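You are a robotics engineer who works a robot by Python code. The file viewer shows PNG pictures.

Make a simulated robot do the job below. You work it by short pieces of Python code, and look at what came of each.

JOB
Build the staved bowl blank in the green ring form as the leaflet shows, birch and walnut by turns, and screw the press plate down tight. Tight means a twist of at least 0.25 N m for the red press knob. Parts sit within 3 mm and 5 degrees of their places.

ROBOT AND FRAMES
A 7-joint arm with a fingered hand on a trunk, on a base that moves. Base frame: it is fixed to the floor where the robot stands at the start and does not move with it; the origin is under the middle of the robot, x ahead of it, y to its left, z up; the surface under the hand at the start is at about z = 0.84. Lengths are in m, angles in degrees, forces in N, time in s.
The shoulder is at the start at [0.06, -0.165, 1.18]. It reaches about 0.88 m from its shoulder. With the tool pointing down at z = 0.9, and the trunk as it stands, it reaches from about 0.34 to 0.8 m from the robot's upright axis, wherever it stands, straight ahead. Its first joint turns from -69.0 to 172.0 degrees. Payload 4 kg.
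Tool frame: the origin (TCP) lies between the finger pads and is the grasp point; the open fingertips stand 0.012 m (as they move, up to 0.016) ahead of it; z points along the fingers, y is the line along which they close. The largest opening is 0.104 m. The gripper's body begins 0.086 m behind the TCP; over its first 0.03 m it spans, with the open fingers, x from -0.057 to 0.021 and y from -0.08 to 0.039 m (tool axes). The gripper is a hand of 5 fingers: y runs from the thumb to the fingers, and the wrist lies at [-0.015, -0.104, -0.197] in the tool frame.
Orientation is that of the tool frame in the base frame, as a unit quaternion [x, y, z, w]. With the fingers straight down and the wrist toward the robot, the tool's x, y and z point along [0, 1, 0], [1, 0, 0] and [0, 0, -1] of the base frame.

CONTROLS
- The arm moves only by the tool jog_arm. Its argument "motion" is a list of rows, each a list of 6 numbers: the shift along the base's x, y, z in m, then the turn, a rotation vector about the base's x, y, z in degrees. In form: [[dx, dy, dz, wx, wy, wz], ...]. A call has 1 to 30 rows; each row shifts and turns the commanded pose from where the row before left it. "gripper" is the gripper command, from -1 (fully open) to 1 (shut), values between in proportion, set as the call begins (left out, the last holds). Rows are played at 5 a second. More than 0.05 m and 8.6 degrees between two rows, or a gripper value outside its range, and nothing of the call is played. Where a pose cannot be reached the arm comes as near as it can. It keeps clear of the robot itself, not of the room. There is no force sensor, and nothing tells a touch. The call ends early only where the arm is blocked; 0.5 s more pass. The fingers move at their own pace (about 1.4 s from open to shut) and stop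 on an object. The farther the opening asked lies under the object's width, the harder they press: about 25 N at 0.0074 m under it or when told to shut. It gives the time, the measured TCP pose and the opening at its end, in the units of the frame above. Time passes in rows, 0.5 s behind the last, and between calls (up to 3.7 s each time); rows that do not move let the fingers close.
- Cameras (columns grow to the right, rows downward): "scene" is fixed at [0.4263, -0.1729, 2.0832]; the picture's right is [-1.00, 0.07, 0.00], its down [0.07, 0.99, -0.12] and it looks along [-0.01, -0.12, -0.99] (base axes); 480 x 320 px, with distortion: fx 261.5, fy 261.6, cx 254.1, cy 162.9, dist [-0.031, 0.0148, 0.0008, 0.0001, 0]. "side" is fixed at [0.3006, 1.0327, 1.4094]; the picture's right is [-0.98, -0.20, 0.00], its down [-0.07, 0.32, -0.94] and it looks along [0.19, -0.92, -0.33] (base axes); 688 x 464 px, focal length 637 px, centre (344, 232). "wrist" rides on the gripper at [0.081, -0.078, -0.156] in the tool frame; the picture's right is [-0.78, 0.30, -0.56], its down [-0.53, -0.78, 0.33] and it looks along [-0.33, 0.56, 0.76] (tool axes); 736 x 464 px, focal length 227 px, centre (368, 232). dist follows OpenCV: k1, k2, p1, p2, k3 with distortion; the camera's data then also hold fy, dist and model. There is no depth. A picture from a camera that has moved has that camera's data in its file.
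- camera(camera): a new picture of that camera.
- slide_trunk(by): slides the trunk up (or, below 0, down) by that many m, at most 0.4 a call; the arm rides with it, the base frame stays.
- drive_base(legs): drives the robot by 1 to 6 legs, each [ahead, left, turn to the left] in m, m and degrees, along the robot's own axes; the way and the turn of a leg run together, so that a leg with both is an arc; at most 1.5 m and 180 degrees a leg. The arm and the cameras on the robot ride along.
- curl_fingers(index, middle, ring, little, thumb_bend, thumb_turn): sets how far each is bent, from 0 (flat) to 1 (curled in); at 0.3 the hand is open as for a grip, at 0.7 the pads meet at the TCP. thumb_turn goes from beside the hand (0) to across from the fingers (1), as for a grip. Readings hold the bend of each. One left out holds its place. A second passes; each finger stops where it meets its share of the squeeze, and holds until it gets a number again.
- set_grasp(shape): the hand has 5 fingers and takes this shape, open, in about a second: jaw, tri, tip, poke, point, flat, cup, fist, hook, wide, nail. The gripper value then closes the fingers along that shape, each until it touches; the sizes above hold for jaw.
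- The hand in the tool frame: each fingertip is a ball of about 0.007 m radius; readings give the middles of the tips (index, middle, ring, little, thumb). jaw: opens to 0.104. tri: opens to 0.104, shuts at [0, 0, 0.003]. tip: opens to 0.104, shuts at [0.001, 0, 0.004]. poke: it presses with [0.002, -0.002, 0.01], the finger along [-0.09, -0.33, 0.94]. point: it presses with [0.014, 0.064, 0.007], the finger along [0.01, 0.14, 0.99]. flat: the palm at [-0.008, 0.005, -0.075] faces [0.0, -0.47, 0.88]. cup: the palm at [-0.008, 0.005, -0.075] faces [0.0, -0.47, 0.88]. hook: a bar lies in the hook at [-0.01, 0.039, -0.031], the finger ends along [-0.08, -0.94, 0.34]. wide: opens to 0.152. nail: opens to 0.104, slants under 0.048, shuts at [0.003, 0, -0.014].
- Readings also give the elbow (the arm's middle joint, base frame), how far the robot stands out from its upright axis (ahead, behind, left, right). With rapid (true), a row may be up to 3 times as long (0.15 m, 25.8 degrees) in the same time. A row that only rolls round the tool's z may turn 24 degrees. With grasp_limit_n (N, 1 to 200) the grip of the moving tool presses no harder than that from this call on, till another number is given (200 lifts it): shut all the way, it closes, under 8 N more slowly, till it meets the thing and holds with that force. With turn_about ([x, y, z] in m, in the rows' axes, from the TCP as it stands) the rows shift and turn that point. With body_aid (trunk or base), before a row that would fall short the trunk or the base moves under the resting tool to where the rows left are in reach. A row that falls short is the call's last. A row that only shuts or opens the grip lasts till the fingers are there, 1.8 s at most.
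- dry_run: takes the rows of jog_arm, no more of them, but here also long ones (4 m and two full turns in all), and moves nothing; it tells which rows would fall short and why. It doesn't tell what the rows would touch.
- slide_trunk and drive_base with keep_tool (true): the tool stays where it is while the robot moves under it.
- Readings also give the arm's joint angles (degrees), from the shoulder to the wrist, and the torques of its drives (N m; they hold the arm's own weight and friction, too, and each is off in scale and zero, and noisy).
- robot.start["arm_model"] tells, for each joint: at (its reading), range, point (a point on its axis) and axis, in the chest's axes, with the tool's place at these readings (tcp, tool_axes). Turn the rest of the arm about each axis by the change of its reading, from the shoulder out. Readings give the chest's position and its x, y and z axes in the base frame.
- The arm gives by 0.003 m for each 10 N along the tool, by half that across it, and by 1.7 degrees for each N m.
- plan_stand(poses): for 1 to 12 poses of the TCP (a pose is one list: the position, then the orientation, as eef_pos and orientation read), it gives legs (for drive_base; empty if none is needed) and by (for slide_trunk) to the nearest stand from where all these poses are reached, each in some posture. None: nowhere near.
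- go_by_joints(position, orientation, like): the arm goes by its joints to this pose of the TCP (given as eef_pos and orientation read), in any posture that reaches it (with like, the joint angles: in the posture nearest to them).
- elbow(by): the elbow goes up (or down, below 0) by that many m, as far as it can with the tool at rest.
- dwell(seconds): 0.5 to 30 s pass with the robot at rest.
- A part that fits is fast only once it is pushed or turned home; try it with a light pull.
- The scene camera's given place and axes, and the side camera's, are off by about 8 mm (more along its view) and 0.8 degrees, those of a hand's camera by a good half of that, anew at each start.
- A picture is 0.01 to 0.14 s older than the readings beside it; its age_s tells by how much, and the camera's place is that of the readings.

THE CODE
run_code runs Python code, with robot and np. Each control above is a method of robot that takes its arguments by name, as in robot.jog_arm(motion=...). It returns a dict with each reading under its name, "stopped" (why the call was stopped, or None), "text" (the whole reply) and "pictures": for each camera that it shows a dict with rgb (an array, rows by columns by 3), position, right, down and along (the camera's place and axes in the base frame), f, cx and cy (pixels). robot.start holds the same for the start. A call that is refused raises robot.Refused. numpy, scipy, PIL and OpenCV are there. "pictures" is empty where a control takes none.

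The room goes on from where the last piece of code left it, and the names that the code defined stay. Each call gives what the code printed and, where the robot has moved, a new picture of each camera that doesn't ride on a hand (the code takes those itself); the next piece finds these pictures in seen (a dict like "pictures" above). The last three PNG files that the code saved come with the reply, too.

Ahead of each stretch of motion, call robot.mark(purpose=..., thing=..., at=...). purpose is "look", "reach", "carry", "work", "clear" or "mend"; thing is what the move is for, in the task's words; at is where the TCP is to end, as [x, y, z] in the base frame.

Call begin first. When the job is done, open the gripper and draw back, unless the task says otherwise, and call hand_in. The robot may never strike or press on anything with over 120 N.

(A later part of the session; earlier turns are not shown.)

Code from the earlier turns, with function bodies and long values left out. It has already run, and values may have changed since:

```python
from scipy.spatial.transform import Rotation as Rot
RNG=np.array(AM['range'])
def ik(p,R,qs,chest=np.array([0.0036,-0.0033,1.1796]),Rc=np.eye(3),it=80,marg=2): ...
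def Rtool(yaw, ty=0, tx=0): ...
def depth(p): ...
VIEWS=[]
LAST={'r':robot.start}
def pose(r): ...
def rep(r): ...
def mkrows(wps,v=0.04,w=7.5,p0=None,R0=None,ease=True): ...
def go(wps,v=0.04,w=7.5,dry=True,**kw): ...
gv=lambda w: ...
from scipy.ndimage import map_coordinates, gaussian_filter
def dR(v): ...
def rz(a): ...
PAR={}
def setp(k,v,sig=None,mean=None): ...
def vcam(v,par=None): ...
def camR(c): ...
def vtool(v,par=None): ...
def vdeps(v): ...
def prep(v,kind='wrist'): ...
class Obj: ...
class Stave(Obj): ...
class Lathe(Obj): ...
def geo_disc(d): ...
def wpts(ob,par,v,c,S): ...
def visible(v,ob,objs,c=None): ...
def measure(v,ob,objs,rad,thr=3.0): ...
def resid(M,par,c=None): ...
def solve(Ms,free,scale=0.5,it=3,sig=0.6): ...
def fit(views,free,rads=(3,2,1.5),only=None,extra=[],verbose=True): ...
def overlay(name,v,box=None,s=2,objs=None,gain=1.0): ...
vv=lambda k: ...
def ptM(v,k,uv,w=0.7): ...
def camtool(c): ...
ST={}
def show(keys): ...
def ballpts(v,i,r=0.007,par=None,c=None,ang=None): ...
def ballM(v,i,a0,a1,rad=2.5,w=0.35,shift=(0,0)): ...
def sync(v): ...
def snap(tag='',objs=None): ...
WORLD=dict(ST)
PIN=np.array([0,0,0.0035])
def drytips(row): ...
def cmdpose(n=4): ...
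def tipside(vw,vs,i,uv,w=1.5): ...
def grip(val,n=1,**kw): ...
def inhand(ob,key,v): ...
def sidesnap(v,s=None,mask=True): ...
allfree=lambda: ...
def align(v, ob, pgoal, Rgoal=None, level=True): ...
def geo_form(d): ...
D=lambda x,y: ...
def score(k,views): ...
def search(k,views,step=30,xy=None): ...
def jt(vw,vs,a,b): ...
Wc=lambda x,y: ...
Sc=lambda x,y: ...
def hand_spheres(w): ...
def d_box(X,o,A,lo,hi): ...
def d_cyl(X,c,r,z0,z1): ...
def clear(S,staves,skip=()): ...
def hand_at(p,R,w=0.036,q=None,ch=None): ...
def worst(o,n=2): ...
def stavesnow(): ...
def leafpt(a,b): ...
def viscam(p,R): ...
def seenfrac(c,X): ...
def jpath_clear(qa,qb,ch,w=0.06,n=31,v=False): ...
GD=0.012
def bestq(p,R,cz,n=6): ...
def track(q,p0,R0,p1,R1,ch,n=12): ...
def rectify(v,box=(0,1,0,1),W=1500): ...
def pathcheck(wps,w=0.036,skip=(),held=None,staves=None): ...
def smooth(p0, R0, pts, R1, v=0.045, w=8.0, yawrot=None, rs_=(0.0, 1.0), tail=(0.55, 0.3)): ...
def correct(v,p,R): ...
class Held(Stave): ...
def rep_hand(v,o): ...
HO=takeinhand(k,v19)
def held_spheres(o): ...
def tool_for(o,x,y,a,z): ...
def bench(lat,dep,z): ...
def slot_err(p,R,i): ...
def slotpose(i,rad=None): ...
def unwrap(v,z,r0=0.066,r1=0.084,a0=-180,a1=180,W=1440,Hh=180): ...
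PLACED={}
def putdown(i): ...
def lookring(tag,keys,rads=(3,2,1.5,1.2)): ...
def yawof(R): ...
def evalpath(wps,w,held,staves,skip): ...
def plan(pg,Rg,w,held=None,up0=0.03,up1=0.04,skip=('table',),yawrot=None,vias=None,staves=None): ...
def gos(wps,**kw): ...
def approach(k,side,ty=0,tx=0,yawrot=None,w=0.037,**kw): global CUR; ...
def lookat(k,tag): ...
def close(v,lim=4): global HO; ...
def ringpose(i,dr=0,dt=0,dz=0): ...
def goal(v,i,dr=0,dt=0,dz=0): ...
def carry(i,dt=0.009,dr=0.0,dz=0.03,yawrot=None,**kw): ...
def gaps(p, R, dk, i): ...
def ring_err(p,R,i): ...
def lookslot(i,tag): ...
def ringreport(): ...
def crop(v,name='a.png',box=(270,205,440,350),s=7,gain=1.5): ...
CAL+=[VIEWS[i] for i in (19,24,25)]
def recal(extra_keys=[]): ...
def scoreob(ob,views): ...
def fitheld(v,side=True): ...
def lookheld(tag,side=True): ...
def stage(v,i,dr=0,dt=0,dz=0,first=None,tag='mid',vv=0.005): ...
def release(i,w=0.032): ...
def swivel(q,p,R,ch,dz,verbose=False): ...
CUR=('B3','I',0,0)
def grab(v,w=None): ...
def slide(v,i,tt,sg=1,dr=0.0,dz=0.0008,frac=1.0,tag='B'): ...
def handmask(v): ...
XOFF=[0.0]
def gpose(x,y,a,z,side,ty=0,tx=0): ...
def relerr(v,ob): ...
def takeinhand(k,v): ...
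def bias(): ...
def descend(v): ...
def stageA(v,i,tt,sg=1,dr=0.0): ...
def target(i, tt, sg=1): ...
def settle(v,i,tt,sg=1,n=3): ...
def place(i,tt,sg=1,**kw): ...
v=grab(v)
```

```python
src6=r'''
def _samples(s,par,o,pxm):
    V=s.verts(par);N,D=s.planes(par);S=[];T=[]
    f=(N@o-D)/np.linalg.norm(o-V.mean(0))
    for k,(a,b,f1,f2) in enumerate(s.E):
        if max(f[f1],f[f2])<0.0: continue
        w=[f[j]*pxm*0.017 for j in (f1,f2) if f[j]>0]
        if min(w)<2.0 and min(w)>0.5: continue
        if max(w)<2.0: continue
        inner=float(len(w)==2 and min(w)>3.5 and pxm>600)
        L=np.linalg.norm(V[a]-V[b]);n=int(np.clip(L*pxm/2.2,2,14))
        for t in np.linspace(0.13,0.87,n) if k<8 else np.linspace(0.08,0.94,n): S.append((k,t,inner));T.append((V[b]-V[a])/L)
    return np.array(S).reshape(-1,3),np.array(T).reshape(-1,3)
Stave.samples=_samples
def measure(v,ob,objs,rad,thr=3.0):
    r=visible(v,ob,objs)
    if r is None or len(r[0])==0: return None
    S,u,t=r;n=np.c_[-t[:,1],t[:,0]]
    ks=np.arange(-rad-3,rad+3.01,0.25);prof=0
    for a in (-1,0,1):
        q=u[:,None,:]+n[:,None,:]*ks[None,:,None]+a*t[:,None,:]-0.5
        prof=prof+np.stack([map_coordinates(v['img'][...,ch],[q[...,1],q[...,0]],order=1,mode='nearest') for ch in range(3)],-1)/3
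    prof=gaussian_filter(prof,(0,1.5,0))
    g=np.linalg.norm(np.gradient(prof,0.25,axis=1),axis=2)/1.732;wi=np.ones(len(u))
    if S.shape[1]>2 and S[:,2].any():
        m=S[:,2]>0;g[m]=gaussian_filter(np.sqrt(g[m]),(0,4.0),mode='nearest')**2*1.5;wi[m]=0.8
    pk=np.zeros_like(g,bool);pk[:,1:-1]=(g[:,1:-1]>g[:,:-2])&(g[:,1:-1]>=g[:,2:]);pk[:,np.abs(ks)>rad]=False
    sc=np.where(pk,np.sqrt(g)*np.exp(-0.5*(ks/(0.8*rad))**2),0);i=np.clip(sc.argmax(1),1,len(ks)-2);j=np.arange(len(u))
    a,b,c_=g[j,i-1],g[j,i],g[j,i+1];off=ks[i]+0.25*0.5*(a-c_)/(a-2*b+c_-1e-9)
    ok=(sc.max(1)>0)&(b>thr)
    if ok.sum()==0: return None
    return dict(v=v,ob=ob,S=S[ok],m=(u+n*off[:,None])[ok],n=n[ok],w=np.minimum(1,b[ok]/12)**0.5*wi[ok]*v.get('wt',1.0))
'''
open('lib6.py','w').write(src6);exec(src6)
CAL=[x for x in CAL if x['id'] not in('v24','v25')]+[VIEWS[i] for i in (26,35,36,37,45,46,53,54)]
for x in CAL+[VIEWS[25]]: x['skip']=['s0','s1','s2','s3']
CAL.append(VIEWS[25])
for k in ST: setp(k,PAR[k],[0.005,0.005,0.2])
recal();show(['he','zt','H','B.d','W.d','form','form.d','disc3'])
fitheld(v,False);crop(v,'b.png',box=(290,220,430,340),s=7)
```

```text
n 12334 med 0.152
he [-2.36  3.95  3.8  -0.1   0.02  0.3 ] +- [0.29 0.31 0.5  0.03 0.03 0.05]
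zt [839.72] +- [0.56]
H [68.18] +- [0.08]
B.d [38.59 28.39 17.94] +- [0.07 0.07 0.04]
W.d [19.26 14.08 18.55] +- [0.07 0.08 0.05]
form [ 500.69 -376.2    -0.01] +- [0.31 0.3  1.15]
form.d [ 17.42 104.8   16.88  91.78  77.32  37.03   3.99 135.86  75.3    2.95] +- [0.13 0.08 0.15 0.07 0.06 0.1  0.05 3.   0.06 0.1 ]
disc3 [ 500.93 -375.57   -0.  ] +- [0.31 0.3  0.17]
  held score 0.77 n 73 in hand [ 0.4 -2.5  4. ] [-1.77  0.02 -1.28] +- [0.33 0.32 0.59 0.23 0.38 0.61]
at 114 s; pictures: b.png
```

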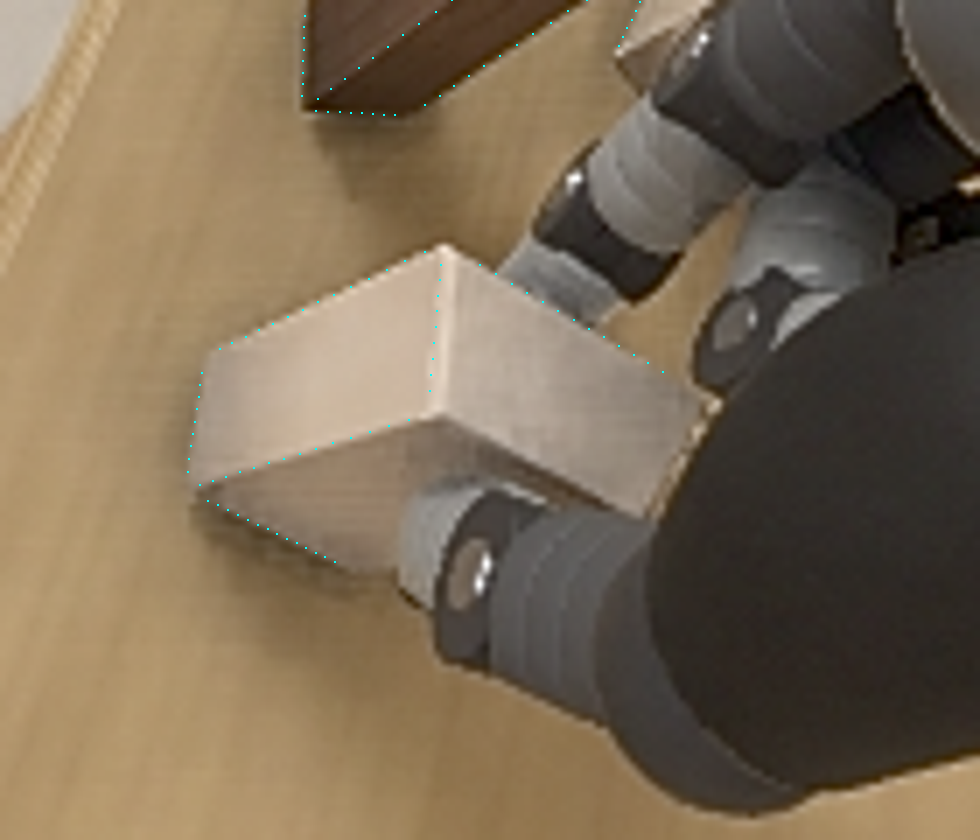

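```python
for j in PLACED: PAR['s%d'%j][:2]+=[0.0002,0.00025]
M=measure(v,HO,v['objs'],2.0);e=resid(M,PAR)
for k_ in np.unique(M['S'][:,0]): m=M['S'][:,0]==k_;print(int(k_),m.sum(),M['S'][m,2][0],np.round(np.median(e[m]),2),np.round(M['n'][m][0],2))
v,ok=place(4,-0.0015)
```

```text
1 9 0.0 0.11 [-0.99 -0.15]
2 14 0.0 -0.05 [-0.44  0.9 ]
4 13 0.0 0.02 [ 0.5  -0.86]
5 7 1.0 1.79 [-1.   -0.09]
9 14 0.0 0.19 [0.43 0.9 ]
10 14 1.0 -0.19 [0.3  0.96]
 path len 0.54 rows 14 top 0.996 margin 0 mm (W3) ik True q~[ 73.  69. -83.  84. 118. -63. -68.] jm 46
t 117.3 p [ 0.5194 -0.3139  0.9469] err mm [ 0.  -1.1 -0.4] deg [ 0.02 -0.14  0.11] w 0.0121 q [72.5, 69.3, -82.9, 85.3, 117.2, -63.0, -67.3] chest 1.2445 stopped None
v56 hover4 cam-tool vs cmd mm [ 0.8  1.1 -2.4] deg [-0.02 -0.12  0.14] vs read [ 0.8  2.2 -2.1]
  held score 0.77 n 73 in hand [ 0.4 -2.4  3.7] [-1.1   0.26 -1.08] +- [0.26 0.25 0.43 0.22 0.33 0.6 ]
  foot rad,tan [-0.  9.] top [0.6 8.9] up 28.5 yaw 0.0 gaps {3: array([10.7, 12.6, 10.9, 12.8])}
  target -1.5
t 118.9 p [ 0.5253 -0.3175  0.921 ] err mm [-1.4 -0.9 -0.3] deg [-0.02  0.17 -0.  ] w 0.0121 q [69.6, 69.2, -83.3, 84.7, 116.0, -56.5, -62.7] chest 1.2445 stopped None
v57 A4 cam-tool vs cmd mm [ 0.4 -0.4 -0.8] deg [-0.22  0.09  0.13] vs read [ 1.8  0.5 -0.5]
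  held score 0.74 n 59 in hand [ 0.6 -2.4  3.6] [-1.88  0.26 -1.43] +- [0.27 0.3  0.52 0.39 0.32 0.86]
  foot rad,tan [0.2 1.5] top [-0.8  1.3] up 3.6 yaw 0.2 gaps {3: array([4.1, 3.9, 3.7, 3.5])}
  slide [-0.  -2.9 -1.8] [ 0.   0.  -2.4]
t 119.9 p [ 0.5301 -0.3171  0.9189] err mm [ 0.7  0.7 -0.6] deg [ 0.06  0.01 -0.06] w 0.0133 q [69.2, 69.3, -83.4, 85.0, 115.3, -54.7, -60.6] chest 1.2445 stopped None
v58 B4 cam-tool vs cmd mm [ 0.   0.3 -1.5] deg [0.12 0.02 0.1 ] vs read [-0.7 -0.5 -0.9]
  held score 0.70 n 55 in hand [ 0.8 -2.1  3.9] [-0.51  0.81  1.78] +- [0.25 0.27 0.48 0.49 0.35 0.77]
  foot rad,tan [-0.1 -0.6] top [ 0.5 -1.3] up 0.7 yaw -4.0 gaps {3: array([ 2.7,  0.5,  2.1, -0.1])}
  slide [ 0.  -0.6  1.1] [0.  0.  2.7]
t 120.6 p [ 0.5305 -0.3179  0.9218] err mm [0.7 0.  1.2] deg [ 0.07  0.04 -0.14] w 0.0133 q [69.2, 68.5, -82.8, 83.5, 116.4, -56.9, -63.6] chest 1.2445 stopped None
v59 C4 cam-tool vs cmd mm [ 2.2  0.9 -0.3] deg [ 0.18  0.08 -0.11] vs read [ 1.5  0.9 -1.5]
  held score 0.73 n 58 in hand [ 0.8 -2.   3.9] [-0.55  0.71  1.23] +- [0.22 0.26 0.45 0.4  0.31 0.71]
  foot rad,tan [ 0.3 -2.2] top [ 0.9 -3. ] up 2.4 yaw 0.6 gaps {3: array([ 0.8, -0.4,  0.2, -1. ])}
t 122.3 p [ 0.53   -0.3175  0.9209] err mm [0.2 0.4 0.3] deg [ 0.07  0.04 -0.14] w 0.0316 q [69.2, 68.6, -82.8, 83.6, 116.3, -56.9, -63.5] chest 1.2445 stopped None
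[0.0, 0.0226, 0.0038] [0.0001, -0.0247, 0.0029]
v60 open4 cam-tool vs cmd mm [ 1.4  0.3 -0.5] deg [ 0.12  0.04 -0.06] vs read [ 1.3 -0.1 -0.8]
 slot 3 foot(rad,tan,up) [ 0.4 -1.9  0. ] yaw 0.9 +- [1.   1.   1.15] n 0 med None
 slot 4 foot(rad,tan,up) [-0.4 -2.   0. ] yaw -1.2 +- [0.16 0.15 0.67] n 57 med 0.15
  slot 0 [-0.4 -1.4] yaw 0.8 gap to prev None
  slot 1 [-1.2 -1.2] yaw -0.8 gap to prev [0.9 0. ]
  slot 2 [ 0.6 -1.1] yaw 0.4 gap to prev [0.6 0.5]
  slot 3 [ 0.4 -1.9] yaw 2.6 gap to prev [-0.1  0. ]
  slot 4 [-0.4 -2. ] yaw 0.7 gap to prev [ 0.8 -0.3]
at 122 s; pictures: scene, side, a.png
```

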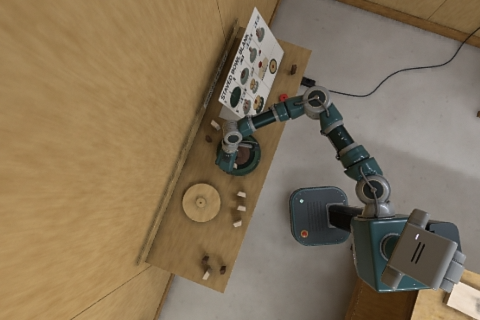

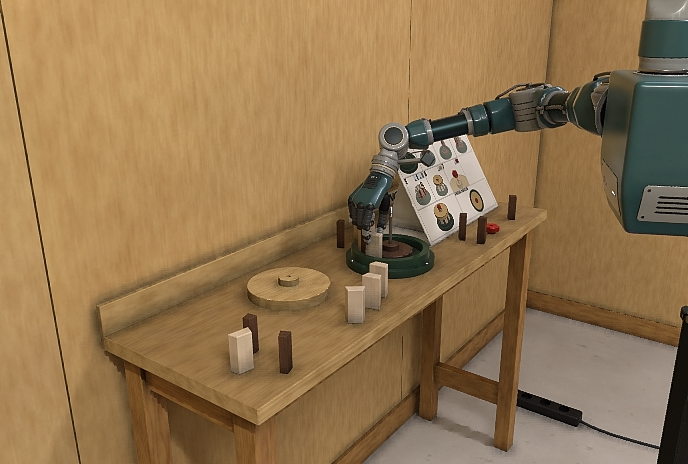

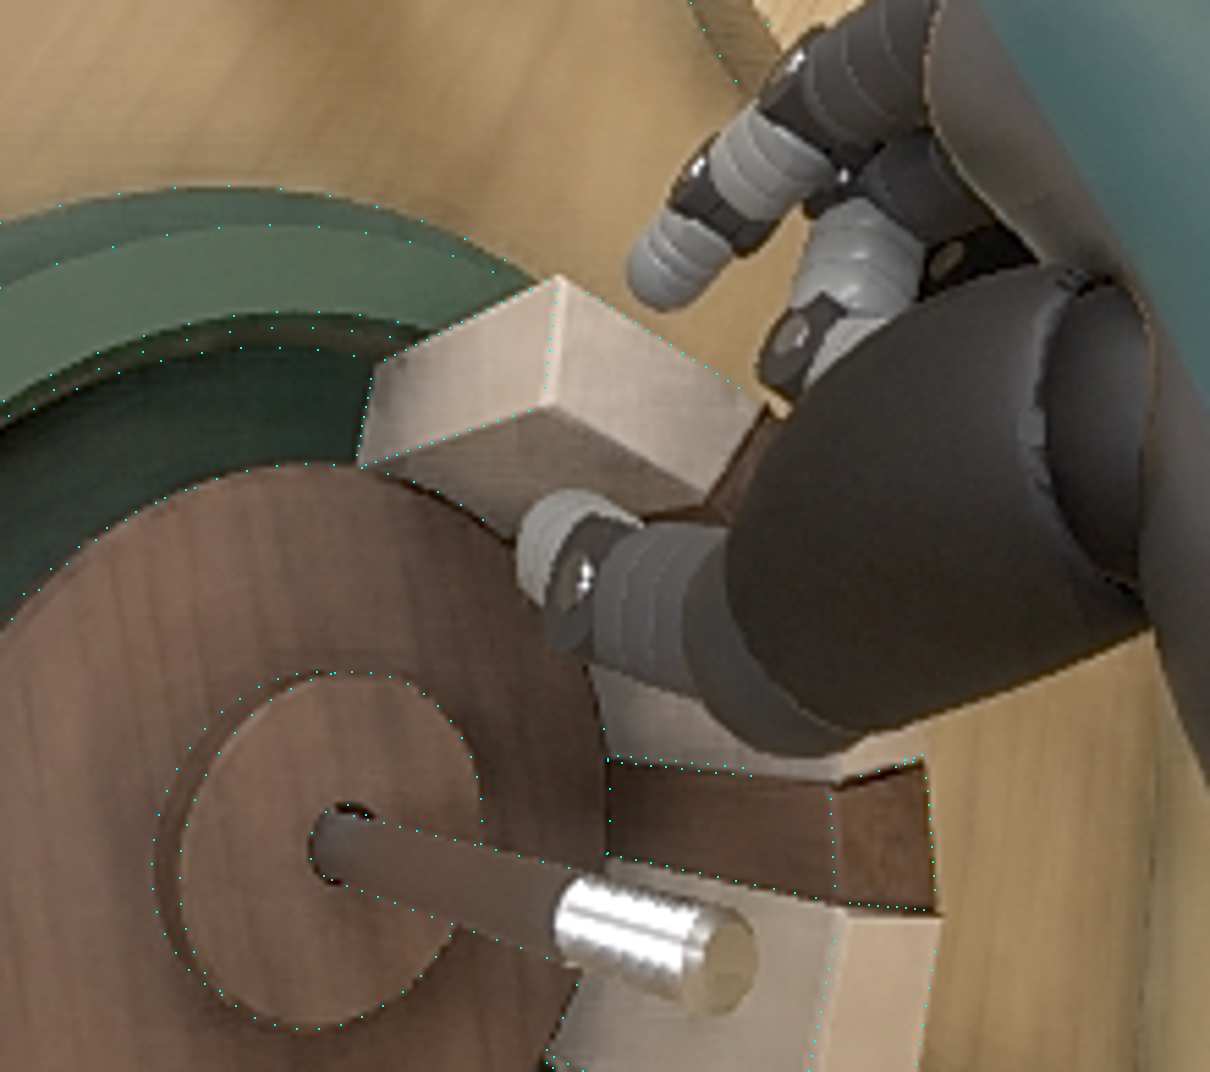

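```python
def preview(wps,q=None,every=2):
    q=np.array(LAST['r']['joint angles']) if q is None else q;ch=np.array(LAST['r']['chest position'])
    for n,wp in enumerate(wps):
        q,ok=ik(wp[0],wp[1],q,ch)
        if n%every==0 or n==len(wps)-1: print('   ',wp[0],round(yawof(wp[1])),np.round(q),ok)
    return q
XOFF[0]=-0.001
p,R=gpose(*stavesnow()['W6'],'I',0,0);wps=plan(p+[0,0,0.04],R,0.037,up1=0.02);q=preview(wps)
q,ok=ik(p,R,q,np.array(LAST['r']['chest position']));print(np.round(q))
p5,R5=gpose(*slotpose(5),'I');w2=smooth(p,R,[p+[0,0,0.15],p5+[0,0,0.14],p5+[0,0,0.03]],R5,rs_=(0.15,0.85));preview(w2,q)
```

```text
path len 0.48 rows 24 top 1.015 margin 2 mm (rod) ik True q~[ 72. 101. -94. 112.  47. -76. 108.] jm 24
    [ 0.5298 -0.3179  0.9422] 66 [ 71.  69. -82.  84. 116. -59. -62.] True
    [ 0.5258 -0.3232  1.0032] 59 [ 77.  73. -81.  90. 113. -61. -51.] True
    [ 0.5057 -0.3492  1.0103] 44 [ 77.  81. -82.  97. 107. -55. -34.] True
    [ 0.4851 -0.3758  1.0132] 28 [ 77.  88. -83. 104.  98. -50. -16.] True
    [ 0.4644 -0.4026  1.0145] 13 [ 77.  94. -83. 110.  87. -47.   4.] True
    [ 0.4438 -0.4293  1.015 ] -3 [ 76.  99. -84. 114.  75. -48.  24.] True
    [ 0.4231 -0.4561  1.015 ] -18 [ 76. 102. -84. 117.  65. -52.  43.] True
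    [ 0.4025 -0.4828  1.0145] -33 [ 76. 104. -85. 119.  58. -59.  60.] True
    [ 0.3819 -0.5095  1.0134] -49 [ 76. 105. -85. 119.  53. -66.  73.] True
    [ 0.3613 -0.5362  1.0109] -64 [ 76. 106. -86. 118.  52. -74.  86.] True
    [ 0.3412 -0.5622  1.0039] -79 [ 76. 105. -87. 115.  51. -81.  97.] True
    [ 0.3393 -0.5647  0.9524] -83 [ 72. 101. -93. 113.  48. -77. 106.] True
    [ 0.3393 -0.5647  0.9394] -83 [ 72. 101. -94. 112.  47. -76. 108.] True
[ 69.  98. -99. 109.  43. -71. 113.]
    [ 0.3393 -0.5647  0.9214] -83 [ 71.  99. -96. 111.  45. -74. 110.] True
    [ 0.3411 -0.5617  0.9854] -77 [ 75. 105. -89. 115.  49. -77.  97.] True
    [ 0.3476 -0.5517  1.0136] -61 [ 76. 109. -86. 118.  53. -69.  80.] True
    [ 0.3606 -0.5313  1.0326] -46 [ 77. 111. -84. 119.  58. -63.  64.] True
    [ 0.3763 -0.5069  1.0435] -30 [ 77. 111. -82. 119.  66. -57.  47.] True
    [ 0.3927 -0.4812  1.0495] -14 [ 77. 109. -81. 117.  76. -52.  29.] True
    [ 0.4094 -0.4551  1.0525] 1 [ 78. 106. -80. 114.  87. -50.   9.] True
    [ 0.4262 -0.4289  1.0534] 17 [ 79. 102. -80. 111.  98. -52. -10.] True
    [ 0.4429 -0.4027  1.0529] 32 [ 80.  96. -80. 106. 107. -56. -27.] True
    [ 0.4596 -0.3766  1.0506] 48 [ 81.  90. -80. 101. 114. -62. -43.] True
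    [ 0.4761 -0.3508  1.0454] 64 [ 81.  82. -80.  95. 119. -68. -57.] True
    [ 0.4912 -0.3273  1.0325] 79 [ 80.  74. -81.  88. 122. -76. -70.] True
    [ 0.5015 -0.3112  0.9841] 88 [ 76.  68. -82.  83. 122. -76. -81.] True
    [ 0.5015 -0.3112  0.9468] 88 [ 73.  67. -83.  81. 122. -72. -84.] True
at 122 s; pictures: none, as the robot has not moved
```

```python
v=approach('W6','I',0)
v=grab(v)
if v: crop(v,box=(290,220,430,340),s=7)
```

```text
path len 0.48 rows 24 top 1.015 margin 2 mm (rod) ik True q~[ 72. 101. -94. 112.  47. -76. 108.] jm 24
t 127.6 p [ 0.3378 -0.5645  0.9402] err mm [-1.5  0.2  0.8] deg [-0.11 -0.01 -0.  ] w 0.0367 q [71.2, 101.3, -92.7, 113.1, 46.7, -77.0, 107.6] chest 1.2406 stopped None
v61 hoverW6 cam-tool vs cmd mm [-0.   1.3  0.1] deg [-0.01  0.01 -0.07] vs read [ 1.4  1.1 -0.7]
  W6 score 0.7 85 shift [0.  0.2 0.6]
t 129.1 p [ 0.339  -0.5654  0.9022] err mm [0.2 0.1 1.9] deg [-0.02  0.13 -0.17] w 0.0367 q [67.9, 98.5, -96.4, 110.0, 43.6, -71.8, 111.9] chest 1.2406 stopped None
v62 atW6 cam-tool vs cmd mm [-0.1 -1.4  0.5] deg [ 0.04  0.1  -0.08] vs read [-0.2 -1.5 -1.4]
  W6 score 0.65 86 shift [-0.2 -0.1 -0. ]
  centring mm [ 0.  -1.1  1.1]
t 130.8 p [ 0.3381 -0.5661  0.901 ] err mm [-0.7 -0.6  0.7] deg [-0.02  0.13 -0.17] w 0.0134 q [68.0, 98.6, -96.3, 110.2, 43.6, -71.8, 111.8] chest 1.2406 stopped None
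[0.0002, 0.0163, 0.0046] [0.0005, -0.0143, 0.003]
v63 gripW6 cam-tool vs cmd mm [ 1.7 -0.8 -0.2] deg [ 0.11  0.03 -0.11] vs read [ 2.4 -0.2 -0.9]
  held score 0.74 n 61 in hand [-1.1  1.1  4.6] [ 3.15 -0.12 -1.  ] +- [0.33 0.42 0.55 0.45 0.29 1.12]
at 131 s; pictures: scene, side, a.png
```

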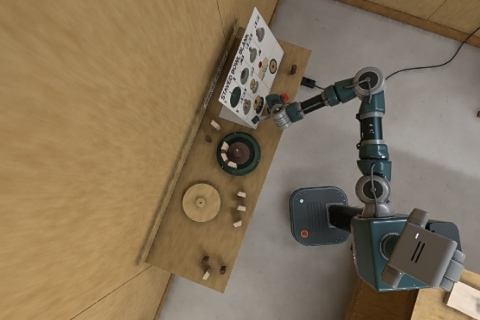

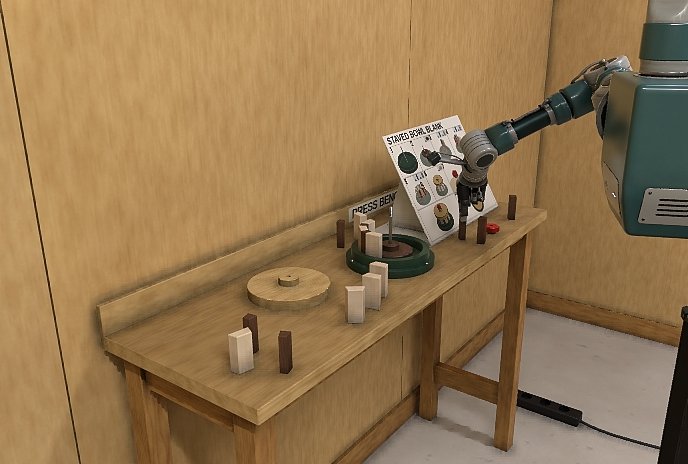

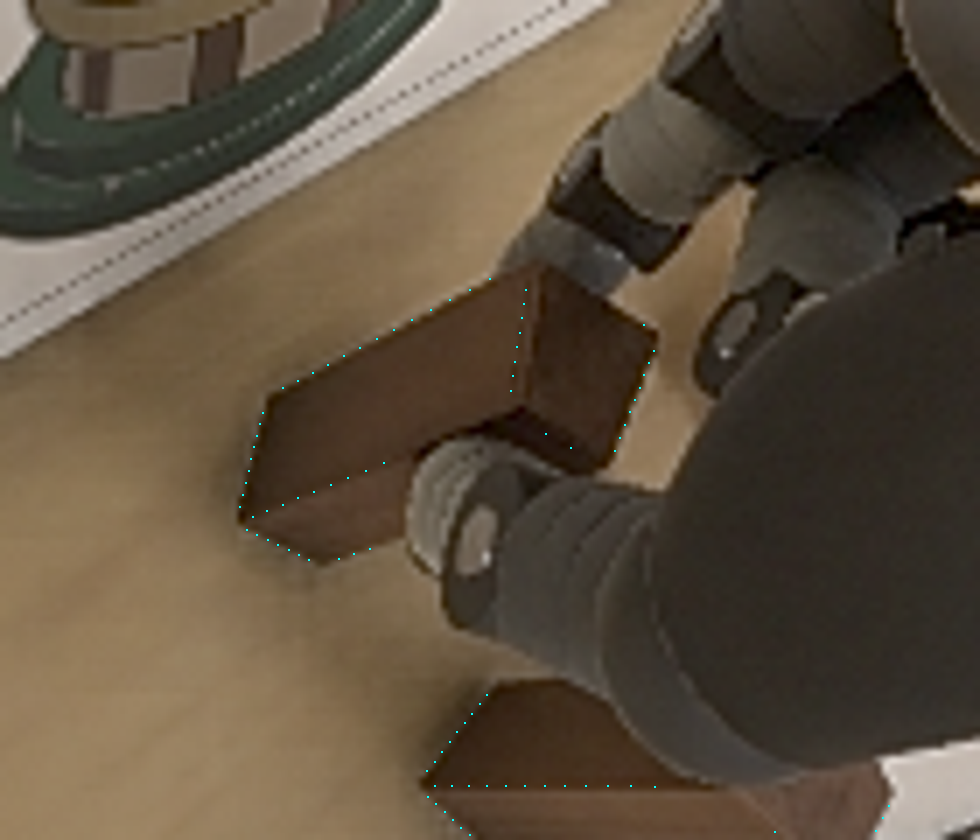

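```python
import inspect
import types
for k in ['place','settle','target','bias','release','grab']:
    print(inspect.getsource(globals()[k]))
s=open('lib2.py').read(); print(s[1450:])
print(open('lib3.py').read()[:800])
print(RNG)
print({k:np.round([*PAR[k][:2],np.degrees(PAR[k][2])],3) for k in WORLD if k in ST and k in PAR}, list(WORLD))
```

```text
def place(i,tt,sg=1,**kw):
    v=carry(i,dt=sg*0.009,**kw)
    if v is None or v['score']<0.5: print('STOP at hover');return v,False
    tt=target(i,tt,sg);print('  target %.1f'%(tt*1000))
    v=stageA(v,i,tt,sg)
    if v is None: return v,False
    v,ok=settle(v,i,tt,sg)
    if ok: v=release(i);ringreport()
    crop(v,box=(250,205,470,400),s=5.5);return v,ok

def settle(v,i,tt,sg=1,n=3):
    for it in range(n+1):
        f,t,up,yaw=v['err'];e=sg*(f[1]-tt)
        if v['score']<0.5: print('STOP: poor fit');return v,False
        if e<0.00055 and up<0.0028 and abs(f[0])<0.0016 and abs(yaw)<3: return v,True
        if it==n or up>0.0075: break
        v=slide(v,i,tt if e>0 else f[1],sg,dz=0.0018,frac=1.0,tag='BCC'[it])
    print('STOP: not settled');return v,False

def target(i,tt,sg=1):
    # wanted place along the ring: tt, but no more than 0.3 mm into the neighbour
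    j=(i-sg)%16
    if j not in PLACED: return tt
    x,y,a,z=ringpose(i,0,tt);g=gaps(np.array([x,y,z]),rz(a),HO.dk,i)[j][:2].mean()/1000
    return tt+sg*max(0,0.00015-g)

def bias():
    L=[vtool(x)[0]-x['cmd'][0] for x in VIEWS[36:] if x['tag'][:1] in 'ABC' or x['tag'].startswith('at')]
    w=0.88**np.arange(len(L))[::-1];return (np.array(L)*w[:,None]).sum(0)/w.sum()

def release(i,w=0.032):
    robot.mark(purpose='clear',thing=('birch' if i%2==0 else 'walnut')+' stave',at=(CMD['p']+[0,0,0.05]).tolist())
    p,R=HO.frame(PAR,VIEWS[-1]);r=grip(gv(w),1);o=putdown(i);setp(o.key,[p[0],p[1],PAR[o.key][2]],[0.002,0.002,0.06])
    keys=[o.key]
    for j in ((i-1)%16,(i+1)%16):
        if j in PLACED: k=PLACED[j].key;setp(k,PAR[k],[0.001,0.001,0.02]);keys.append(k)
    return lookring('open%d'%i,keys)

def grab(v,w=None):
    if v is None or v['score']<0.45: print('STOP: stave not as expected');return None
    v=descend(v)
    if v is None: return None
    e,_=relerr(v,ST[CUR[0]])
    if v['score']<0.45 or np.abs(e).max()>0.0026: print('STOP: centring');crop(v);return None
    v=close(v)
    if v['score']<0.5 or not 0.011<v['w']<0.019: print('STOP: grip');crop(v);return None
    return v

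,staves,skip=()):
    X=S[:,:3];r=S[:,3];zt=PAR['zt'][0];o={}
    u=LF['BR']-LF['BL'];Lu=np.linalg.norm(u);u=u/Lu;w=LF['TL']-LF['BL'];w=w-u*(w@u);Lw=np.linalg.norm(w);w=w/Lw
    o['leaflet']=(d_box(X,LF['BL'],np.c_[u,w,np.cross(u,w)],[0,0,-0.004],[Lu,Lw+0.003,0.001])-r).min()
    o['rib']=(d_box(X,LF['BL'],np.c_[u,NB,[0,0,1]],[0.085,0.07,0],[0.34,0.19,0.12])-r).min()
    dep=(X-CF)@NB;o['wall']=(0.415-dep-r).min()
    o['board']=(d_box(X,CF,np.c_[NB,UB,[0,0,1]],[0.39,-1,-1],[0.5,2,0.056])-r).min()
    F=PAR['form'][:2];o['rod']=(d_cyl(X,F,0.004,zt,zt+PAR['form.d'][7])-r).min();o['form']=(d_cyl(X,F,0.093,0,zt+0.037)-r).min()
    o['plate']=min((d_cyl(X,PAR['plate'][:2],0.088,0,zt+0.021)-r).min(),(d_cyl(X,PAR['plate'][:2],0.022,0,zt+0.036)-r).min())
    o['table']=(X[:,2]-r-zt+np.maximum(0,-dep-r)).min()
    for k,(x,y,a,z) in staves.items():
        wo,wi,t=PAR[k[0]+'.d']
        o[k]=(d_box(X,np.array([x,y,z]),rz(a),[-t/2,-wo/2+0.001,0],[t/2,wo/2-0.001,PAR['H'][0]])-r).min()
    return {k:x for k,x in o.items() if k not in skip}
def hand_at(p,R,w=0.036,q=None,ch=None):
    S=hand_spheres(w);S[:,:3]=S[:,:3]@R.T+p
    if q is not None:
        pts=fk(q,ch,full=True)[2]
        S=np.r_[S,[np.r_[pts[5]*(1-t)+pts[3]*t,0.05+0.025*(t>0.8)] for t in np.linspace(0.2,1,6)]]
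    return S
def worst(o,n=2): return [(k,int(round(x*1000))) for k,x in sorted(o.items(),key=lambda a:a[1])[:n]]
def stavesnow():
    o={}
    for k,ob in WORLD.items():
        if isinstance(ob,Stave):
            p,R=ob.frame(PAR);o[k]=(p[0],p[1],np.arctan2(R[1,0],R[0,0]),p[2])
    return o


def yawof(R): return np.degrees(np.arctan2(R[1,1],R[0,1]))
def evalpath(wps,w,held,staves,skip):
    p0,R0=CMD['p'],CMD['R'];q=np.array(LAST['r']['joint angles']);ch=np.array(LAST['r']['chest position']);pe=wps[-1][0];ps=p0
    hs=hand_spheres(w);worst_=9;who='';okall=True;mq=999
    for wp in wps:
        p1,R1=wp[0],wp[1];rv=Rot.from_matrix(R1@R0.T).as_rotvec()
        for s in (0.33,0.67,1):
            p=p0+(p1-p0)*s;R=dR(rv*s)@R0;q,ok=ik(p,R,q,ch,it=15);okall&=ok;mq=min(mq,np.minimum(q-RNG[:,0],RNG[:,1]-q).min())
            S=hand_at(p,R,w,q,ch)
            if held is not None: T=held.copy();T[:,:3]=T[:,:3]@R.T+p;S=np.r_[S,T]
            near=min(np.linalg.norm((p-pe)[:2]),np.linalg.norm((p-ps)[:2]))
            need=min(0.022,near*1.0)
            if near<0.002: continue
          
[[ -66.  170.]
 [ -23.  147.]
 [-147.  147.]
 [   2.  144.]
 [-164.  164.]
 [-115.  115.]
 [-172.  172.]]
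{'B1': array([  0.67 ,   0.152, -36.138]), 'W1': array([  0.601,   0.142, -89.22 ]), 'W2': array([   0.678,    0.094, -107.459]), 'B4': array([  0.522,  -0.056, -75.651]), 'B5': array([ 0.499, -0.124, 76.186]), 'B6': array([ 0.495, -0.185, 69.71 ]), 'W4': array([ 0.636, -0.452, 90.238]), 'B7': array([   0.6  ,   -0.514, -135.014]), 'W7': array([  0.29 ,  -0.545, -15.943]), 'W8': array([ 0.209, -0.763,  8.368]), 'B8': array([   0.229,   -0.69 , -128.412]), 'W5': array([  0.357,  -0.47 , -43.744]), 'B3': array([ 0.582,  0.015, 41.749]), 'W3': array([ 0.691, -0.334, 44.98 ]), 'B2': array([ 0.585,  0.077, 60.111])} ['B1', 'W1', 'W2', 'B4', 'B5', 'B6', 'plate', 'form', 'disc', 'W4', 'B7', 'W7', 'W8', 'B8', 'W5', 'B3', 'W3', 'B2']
at 131 s; pictures: none, as the robot has not moved
```

```python
v,ok=place(5,-0.0018);print(ok)
```

```text
path len 0.42 rows 26 top 0.998 margin 3 mm (B2) ik True q~[ 70.  66. -79.  78. 125. -79. -91.] jm 20
t 136.5 p [ 0.4926 -0.3132  0.9482] err mm [ 0.1 -0.1  0.3] deg [ 0.02  0.09 -0.2 ] w 0.0135 q [71.7, 67.1, -81.9, 79.7, 125.2, -77.9, -90.6] chest 1.2436 stopped None
v64 hover5 cam-tool vs cmd mm [ 0.7  1.7 -0.8] deg [-0.09  0.14 -0.08] vs read [ 0.6  1.8 -1.1]
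  held score 0.74 n 63 in hand [-1.2  0.5  4.6] [ 3.7  -0.13 -0.26] +- [0.27 0.34 0.46 0.4  0.28 0.91]
  foot rad,tan [-0.   9.6] top [0.6 9.3] up 28.0 yaw -1.3 gaps {4: array([10.8, 13.1, 10.7, 13. ])}
  target -1.8
t 138.4 p [ 0.5014 -0.3131  0.9228] err mm [ 0.8 -0.2  0.5] deg [ 0.08  0.02 -0.22] w 0.0113 q [69.9, 67.1, -83.8, 78.8, 126.4, -70.8, -89.0] chest 1.2425 stopped None
v65 A5 cam-tool vs cmd mm [ 0.7 -0.7 -0.5] deg [-0.14 -0.13 -0.16] vs read [-0.1 -0.5 -1. ]
  held score 0.63 n 57 in hand [-1.4  1.3  4.5] [3.3  1.22 1.45] +- [0.27 0.3  0.53 0.43 0.27 1.08]
  foot rad,tan [1.  0.6] top [ 0.6 -0.7] up 3.5 yaw -1.7 gaps {4: array([3.3, 2.9, 2. , 1.5])}
  slide [-0.8 -2.2 -1.7] [-0.9  0.   0. ]
t 139.1 p [ 0.5028 -0.3123  0.9211] err mm [0.9 1.5 0.5] deg [ 0.09  0.2  -0.01] w 0.0118 q [69.5, 67.1, -83.6, 78.8, 126.5, -70.4, -89.7] chest 1.2425 stopped None
v66 B5 cam-tool vs cmd mm [ 1.5  0.7 -1.6] deg [ 0.02  0.23 -0.08] vs read [ 0.6 -0.8 -2.1]
  held score 0.69 n 51 in hand [-1.1  0.9  4.9] [2.3  0.51 0.61] +- [0.29 0.35 0.5  0.6  0.31 1.08]
  foot rad,tan [ 1.3 -1. ] top [-0.4 -0.9] up 1.7 yaw 0.7 gaps {4: array([1.6, 1.5, 1.5, 1.4])}
  slide [-1.  -0.8  0. ] [0.  1.2 0. ]
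t 139.6 p [ 0.503  -0.3136  0.9212] err mm [0.3 0.  0.5] deg [ 0.33 -0.17 -0.14] w 0.0118 q [69.8, 67.2, -83.7, 79.3, 125.4, -70.0, -89.1] chest 1.2425 stopped None
v67 C5 cam-tool vs cmd mm [ 0.4  1.4 -1.2] deg [ 0.37 -0.17  0.05] vs read [ 0.1  1.4 -1.7]
  held score 0.66 n 51 in hand [-1.   0.8  4.6] [ 1.66  1.32 -0.19] +- [0.29 0.38 0.51 0.66 0.31 1.12]
  foot rad,tan [ 0.5 -2.1] top [-1.2 -2.5] up 1.9 yaw 2.5 gaps {4: array([ 0.3,  0.4, -0.3, -0.1])}
t 141.1 p [ 0.5032 -0.3135  0.9214] err mm [0.5 0.1 0.7] deg [ 0.33 -0.17 -0.14] w 0.0309 q [69.9, 67.1, -83.7, 79.2, 125.4, -70.0, -89.1] chest 1.2425 stopped None
[-0.0003, 0.0232, 0.0042] [0.0, -0.0239, 0.0026]
v68 open5 cam-tool vs cmd mm [ 0.5  1.5 -1.1] deg [ 0.35 -0.13  0.06] vs read [ 0.   1.4 -1.8]
 slot 4 foot(rad,tan,up) [-0.1 -2.3  0. ] yaw -1.3 +- [0.37 0.69 1.02] n 9 med 0.12
 slot 5 foot(rad,tan,up) [-0.5 -2.3  0. ] yaw -0.7 +- [0.18 0.26 1.01] n 42 med 0.11
  slot 0 [-0.4 -1.4] yaw 0.8 gap to prev None
  slot 1 [-1.2 -1.2] yaw -0.8 gap to prev [0.9 0. ]
  slot 2 [ 0.6 -1.1] yaw 0.4 gap to prev [0.6 0.5]
  slot 3 [ 0.4 -1.9] yaw 2.6 gap to prev [-0.1  0. ]
  slot 4 [-0.1 -2.3] yaw 0.7 gap to prev [ 0.6 -0.5]
  slot 5 [-0.4 -2.3] yaw 1.3 gap to prev [0.6 0.3]
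True
at 141 s; pictures: scene, side, a.png
```

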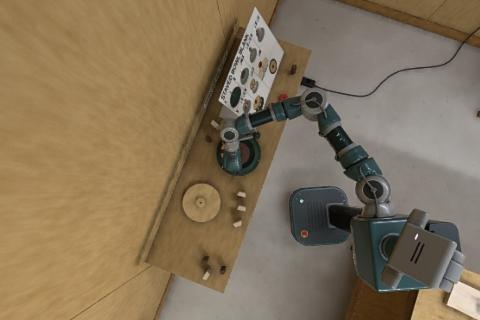

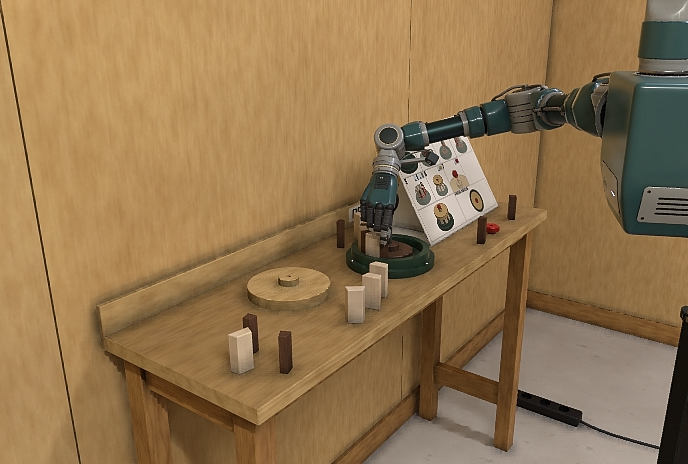

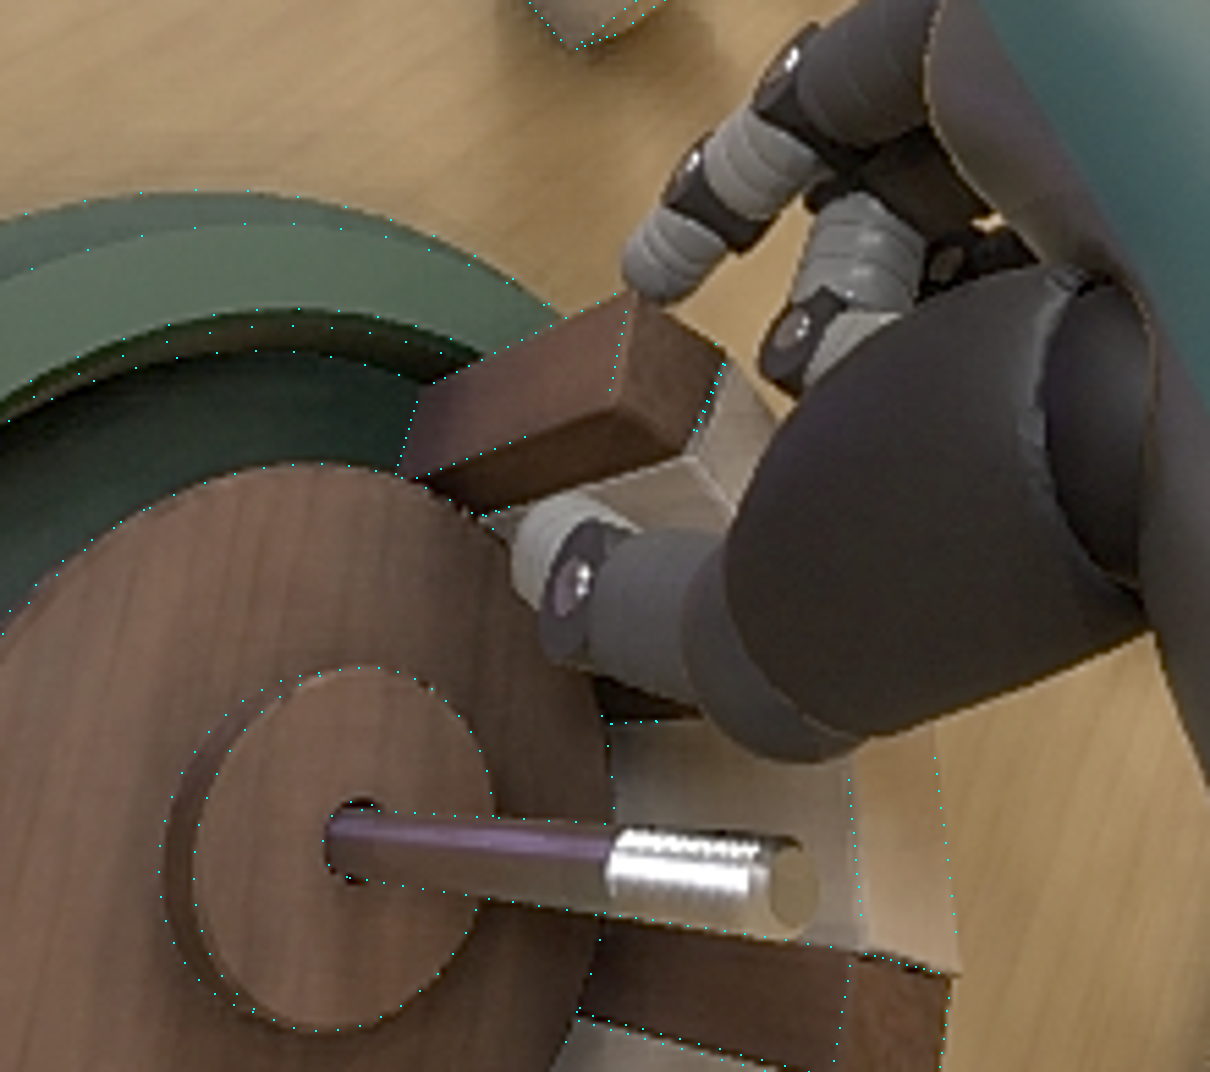

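```python
XOFF[0]=0.0
k='B1';p,R=gpose(*stavesnow()[k],'I',11,0)
wps=plan(p+[0,0,0.04],R,0.037,up1=0.02)
q=preview(wps,every=4)
print(worst(clear(hand_at(p,R,0.037,q,np.array(LAST['r']['chest position'])),stavesnow(),skip=(k,)),4))
```

```text
path len 0.58 rows 19 top 0.975 margin 8 mm (rod) ik True q~[ 78.  -8. -91.  53.  41. -81. 107.] jm 15
    [ 0.5027 -0.3136  0.943 ] 89 [ 72.  68. -83.  80. 125. -72. -88.] True
    [ 0.5397 -0.2106  0.9738] 61 [ 78.  64. -87.  95. 110. -51. -40.] True
    [ 0.5825 -0.0916  0.975 ] 29 [ 85.  49. -96. 102.  69. -45.  33.] True
    [0.6253 0.0275 0.9745] -3 [ 83.  25. -93.  92.  48. -67.  82.] True
    [0.6681 0.1464 0.9699] -34 [ 81.  -5. -91.  58.  44. -82. 106.] True
    [0.67   0.1518 0.9393] -36 [ 78.  -8. -93.  53.  43. -80. 108.] True
[('W2', 10), ('W1', 25), ('table', 48), ('plate', 171)]
at 141 s; pictures: none, as the robot has not moved
```

```python
v=approach('B1','I',11);v=grab(v)
if v is not None: crop(v)
```

```text
path len 0.58 rows 19 top 0.975 margin 8 mm (rod) ik True q~[ 78.  -8. -91.  53.  41. -81. 107.] jm 15
t 145.5 p [0.6724 0.1529 0.9401] err mm [2.4 1.1 0.8] deg [-0.4   0.   -0.39] w 0.0341 q [77.5, -8.1, -90.7, 53.2, 40.4, -81.4, 107.4] chest 1.2448 stopped None
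v69 hoverB1 cam-tool vs cmd mm [ 2.6  0.9 -0.3] deg [-0.25 -0.08 -0.29] vs read [ 0.2 -0.2 -1.1]
  B1 score 0.84 66 shift [ 0.  -0.1 -1. ]
t 146.9 p [0.6694 0.1524 0.9014] err mm [0.7 1.5 1.3] deg [-0.29 -0.05  0.1 ] w 0.0341 q [73.8, -9.4, -91.8, 49.7, 37.8, -78.4, 108.6] chest 1.2448 stopped None
v70 atB1 cam-tool vs cmd mm [ 1.3  0.6 -1.1] deg [-0.39 -0.01  0.06] vs read [ 0.6 -0.9 -2.4]
  B1 score 0.71 61 shift [-0.1 -0.  -0.1]
  centring mm [-0.8 -0.4  0.5]
t 148.4 p [0.6694 0.1524 0.9013] err mm [0.7 1.5 1.2] deg [-0.29 -0.05  0.1 ] w 0.0123 q [73.8, -9.4, -91.8, 49.7, 37.8, -78.4, 108.6] chest 1.2448 stopped None
[0.0013, 0.0123, 0.0053] [0.0001, -0.017, 0.003]
v71 gripB1 cam-tool vs cmd mm [ 1.2  0.5 -1.2] deg [-0.4   0.01  0.05] vs read [ 0.6 -1.  -2.4]
  held score 0.73 n 68 in hand [-0.9 -2.1  4.1] [-0.58  0.81 -2.03] +- [0.27 0.32 0.59 0.29 0.27 0.81]
at 148 s; pictures: scene, side, a.png
```

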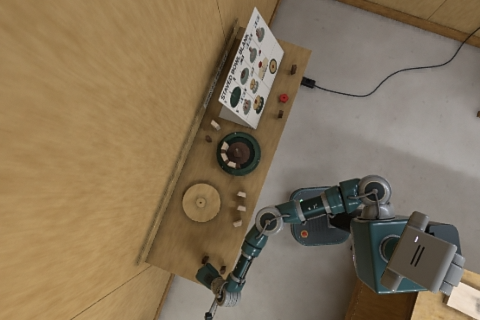

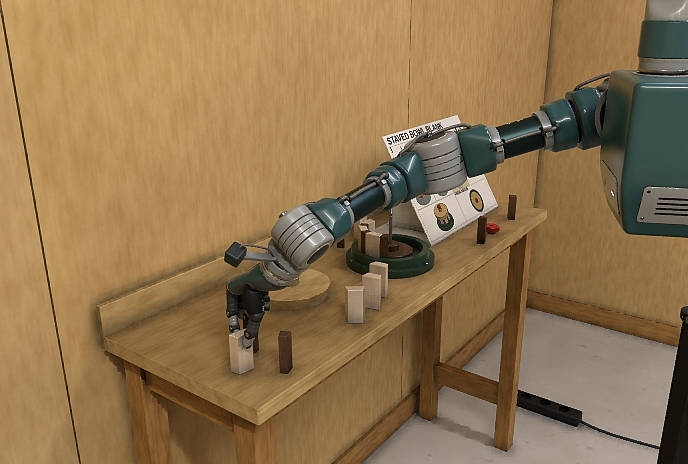

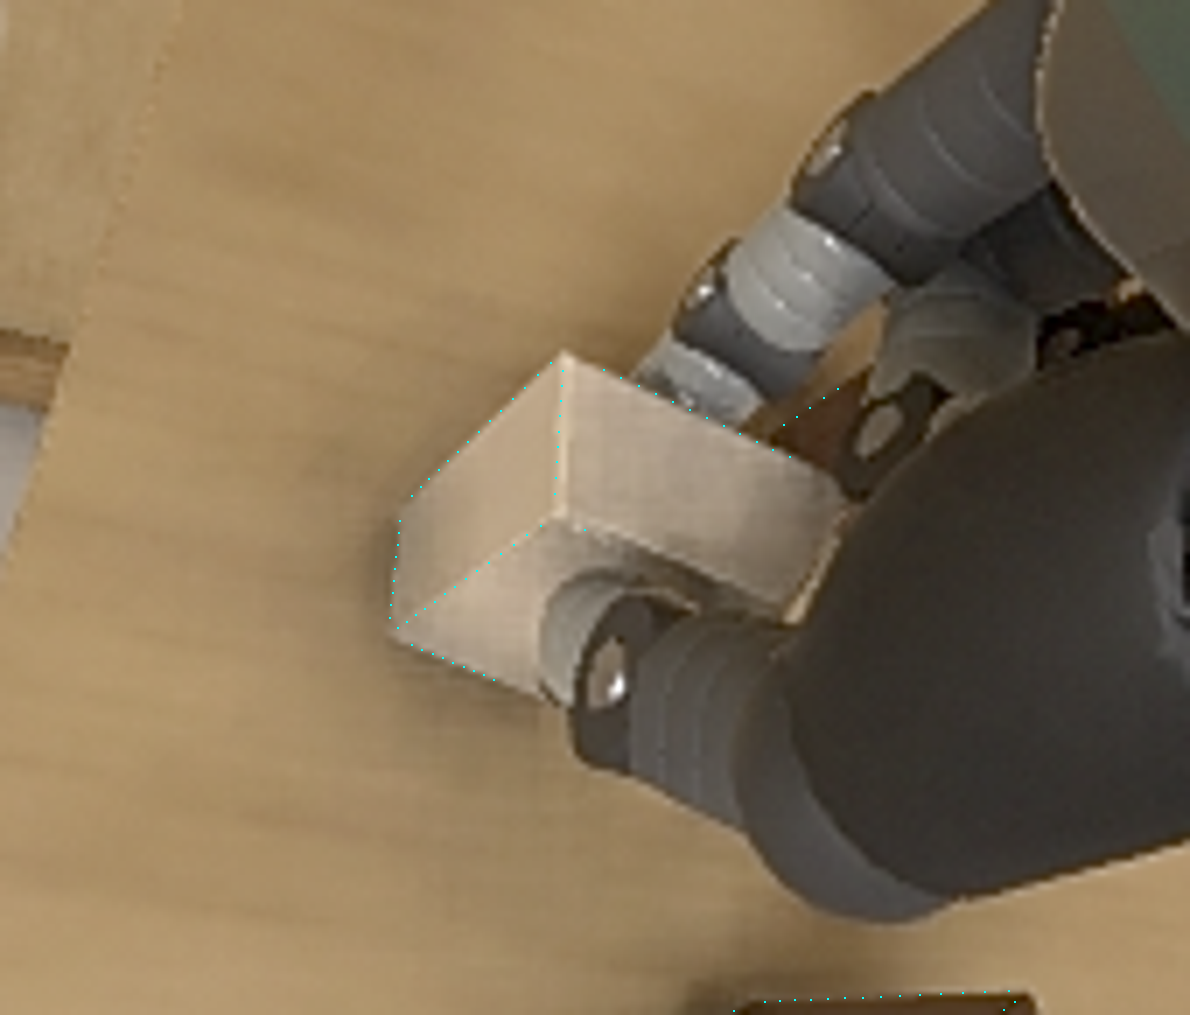

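```python
v,ok=place(6,-0.0014);print(ok)
```

```text
path len 0.69 rows 25 top 1.015 margin 0 mm (W6) ik True q~[  70.   58.  -78.   72.  115. -100. -100.] jm 12
t 153.9 p [ 0.4701 -0.3204  0.9493] err mm [ 1.4 -1.5  1.8] deg [ 0.16  0.17 -0.31] w 0.011 q [70.6, 58.6, -77.1, 73.8, 115.1, -100.0, -98.0] chest 1.243 stopped None
v72 hover6 cam-tool vs cmd mm [ 1.7 -0.2 -0.1] deg [ 0.19 -0.02 -0.27] vs read [ 0.3  1.3 -1.9]
  held score 0.80 n 70 in hand [-0.5 -2.3  4. ] [-0.66  1.16 -2.  ] +- [0.22 0.23 0.39 0.25 0.27 0.57]
  foot rad,tan [-0.1  9. ] top [-0.4  8.7] up 29.8 yaw -0.3 gaps {5: array([10.7, 13. , 10.3, 12.6])}
  target -1.4
t 155.7 p [ 0.4769 -0.3152  0.923 ] err mm [1.3 0.4 2.1] deg [ 0.06 -0.06 -0.07] w 0.0118 q [69.2, 58.2, -79.1, 72.1, 116.4, -93.8, -95.6] chest 1.2425 stopped None
v73 A6 cam-tool vs cmd mm [ 2.1 -0.1  0.1] deg [ 0.09  0.12 -0.  ] vs read [ 0.8 -0.4 -2. ]
  held score 0.79 n 60 in hand [-0.4 -2.   4. ] [-0.37  1.17 -1.94] +- [0.26 0.34 0.59 0.45 0.24 0.65]
  foot rad,tan [0.6 1. ] top [0.8 0.8] up 3.5 yaw 0.3 gaps {5: array([3.8, 4. , 3.7, 3.9])}
  slide [-0.4 -2.3 -1.7] [ 0.   0.  -2.1]
t 156.4 p [ 0.4803 -0.315   0.9203] err mm [2.3 0.1 1.1] deg [ 0.18  0.26 -0.04] w 0.0123 q [68.9, 58.1, -78.8, 71.4, 116.8, -93.0, -94.4] chest 1.2425 stopped None
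v74 B6 cam-tool vs cmd mm [1.7 0.8 0.9] deg [0.27 0.25 0.06] vs read [-0.6  0.7 -0.2]
  held score 0.81 n 59 in hand [-0.2 -1.9  3.9] [-1.03  1.34  0.77] +- [0.24 0.32 0.53 0.46 0.24 0.67]
  foot rad,tan [ 0.2 -1.8] top [ 0.1 -2.2] up 2.6 yaw -1.9 gaps {5: array([ 1.4,  0.1,  1. , -0.4])}
t 158.1 p [ 0.4803 -0.3151  0.9203] err mm [2.3 0.  1.1] deg [ 0.18  0.26 -0.04] w 0.0333 q [68.9, 58.1, -78.8, 71.4, 116.8, -93.0, -94.4] chest 1.2425 stopped None
[0.0001, 0.0232, 0.0042] [-0.0006, -0.024, 0.0035]
v75 open6 cam-tool vs cmd mm [1.6 0.7 0.9] deg [0.26 0.25 0.06] vs read [-0.6  0.7 -0.3]
 slot 5 foot(rad,tan,up) [-0.5 -2.3  0. ] yaw -0.7 +- [1.   1.   1.15] n 0 med None
 slot 6 foot(rad,tan,up) [-0.3 -2.1  0. ] yaw -2.7 +- [0.12 0.21 0.71] n 59 med 0.16
  slot 0 [-0.4 -1.4] yaw 0.8 gap to prev None
  slot 1 [-1.2 -1.2] yaw -0.8 gap to prev [0.9 0. ]
  slot 2 [ 0.6 -1.1] yaw 0.4 gap to prev [0.6 0.5]
  slot 3 [ 0.4 -1.9] yaw 2.6 gap to prev [-0.1  0. ]
  slot 4 [-0.1 -2.3] yaw 0.7 gap to prev [ 0.6 -0.5]
  slot 5 [-0.4 -2.3] yaw 1.3 gap to prev [0.6 0.3]
  slot 6 [-0.3 -2.1] yaw -0.8 gap to prev [ 0.9 -0.2]
True
at 158 s; pictures: scene, side, a.png
```

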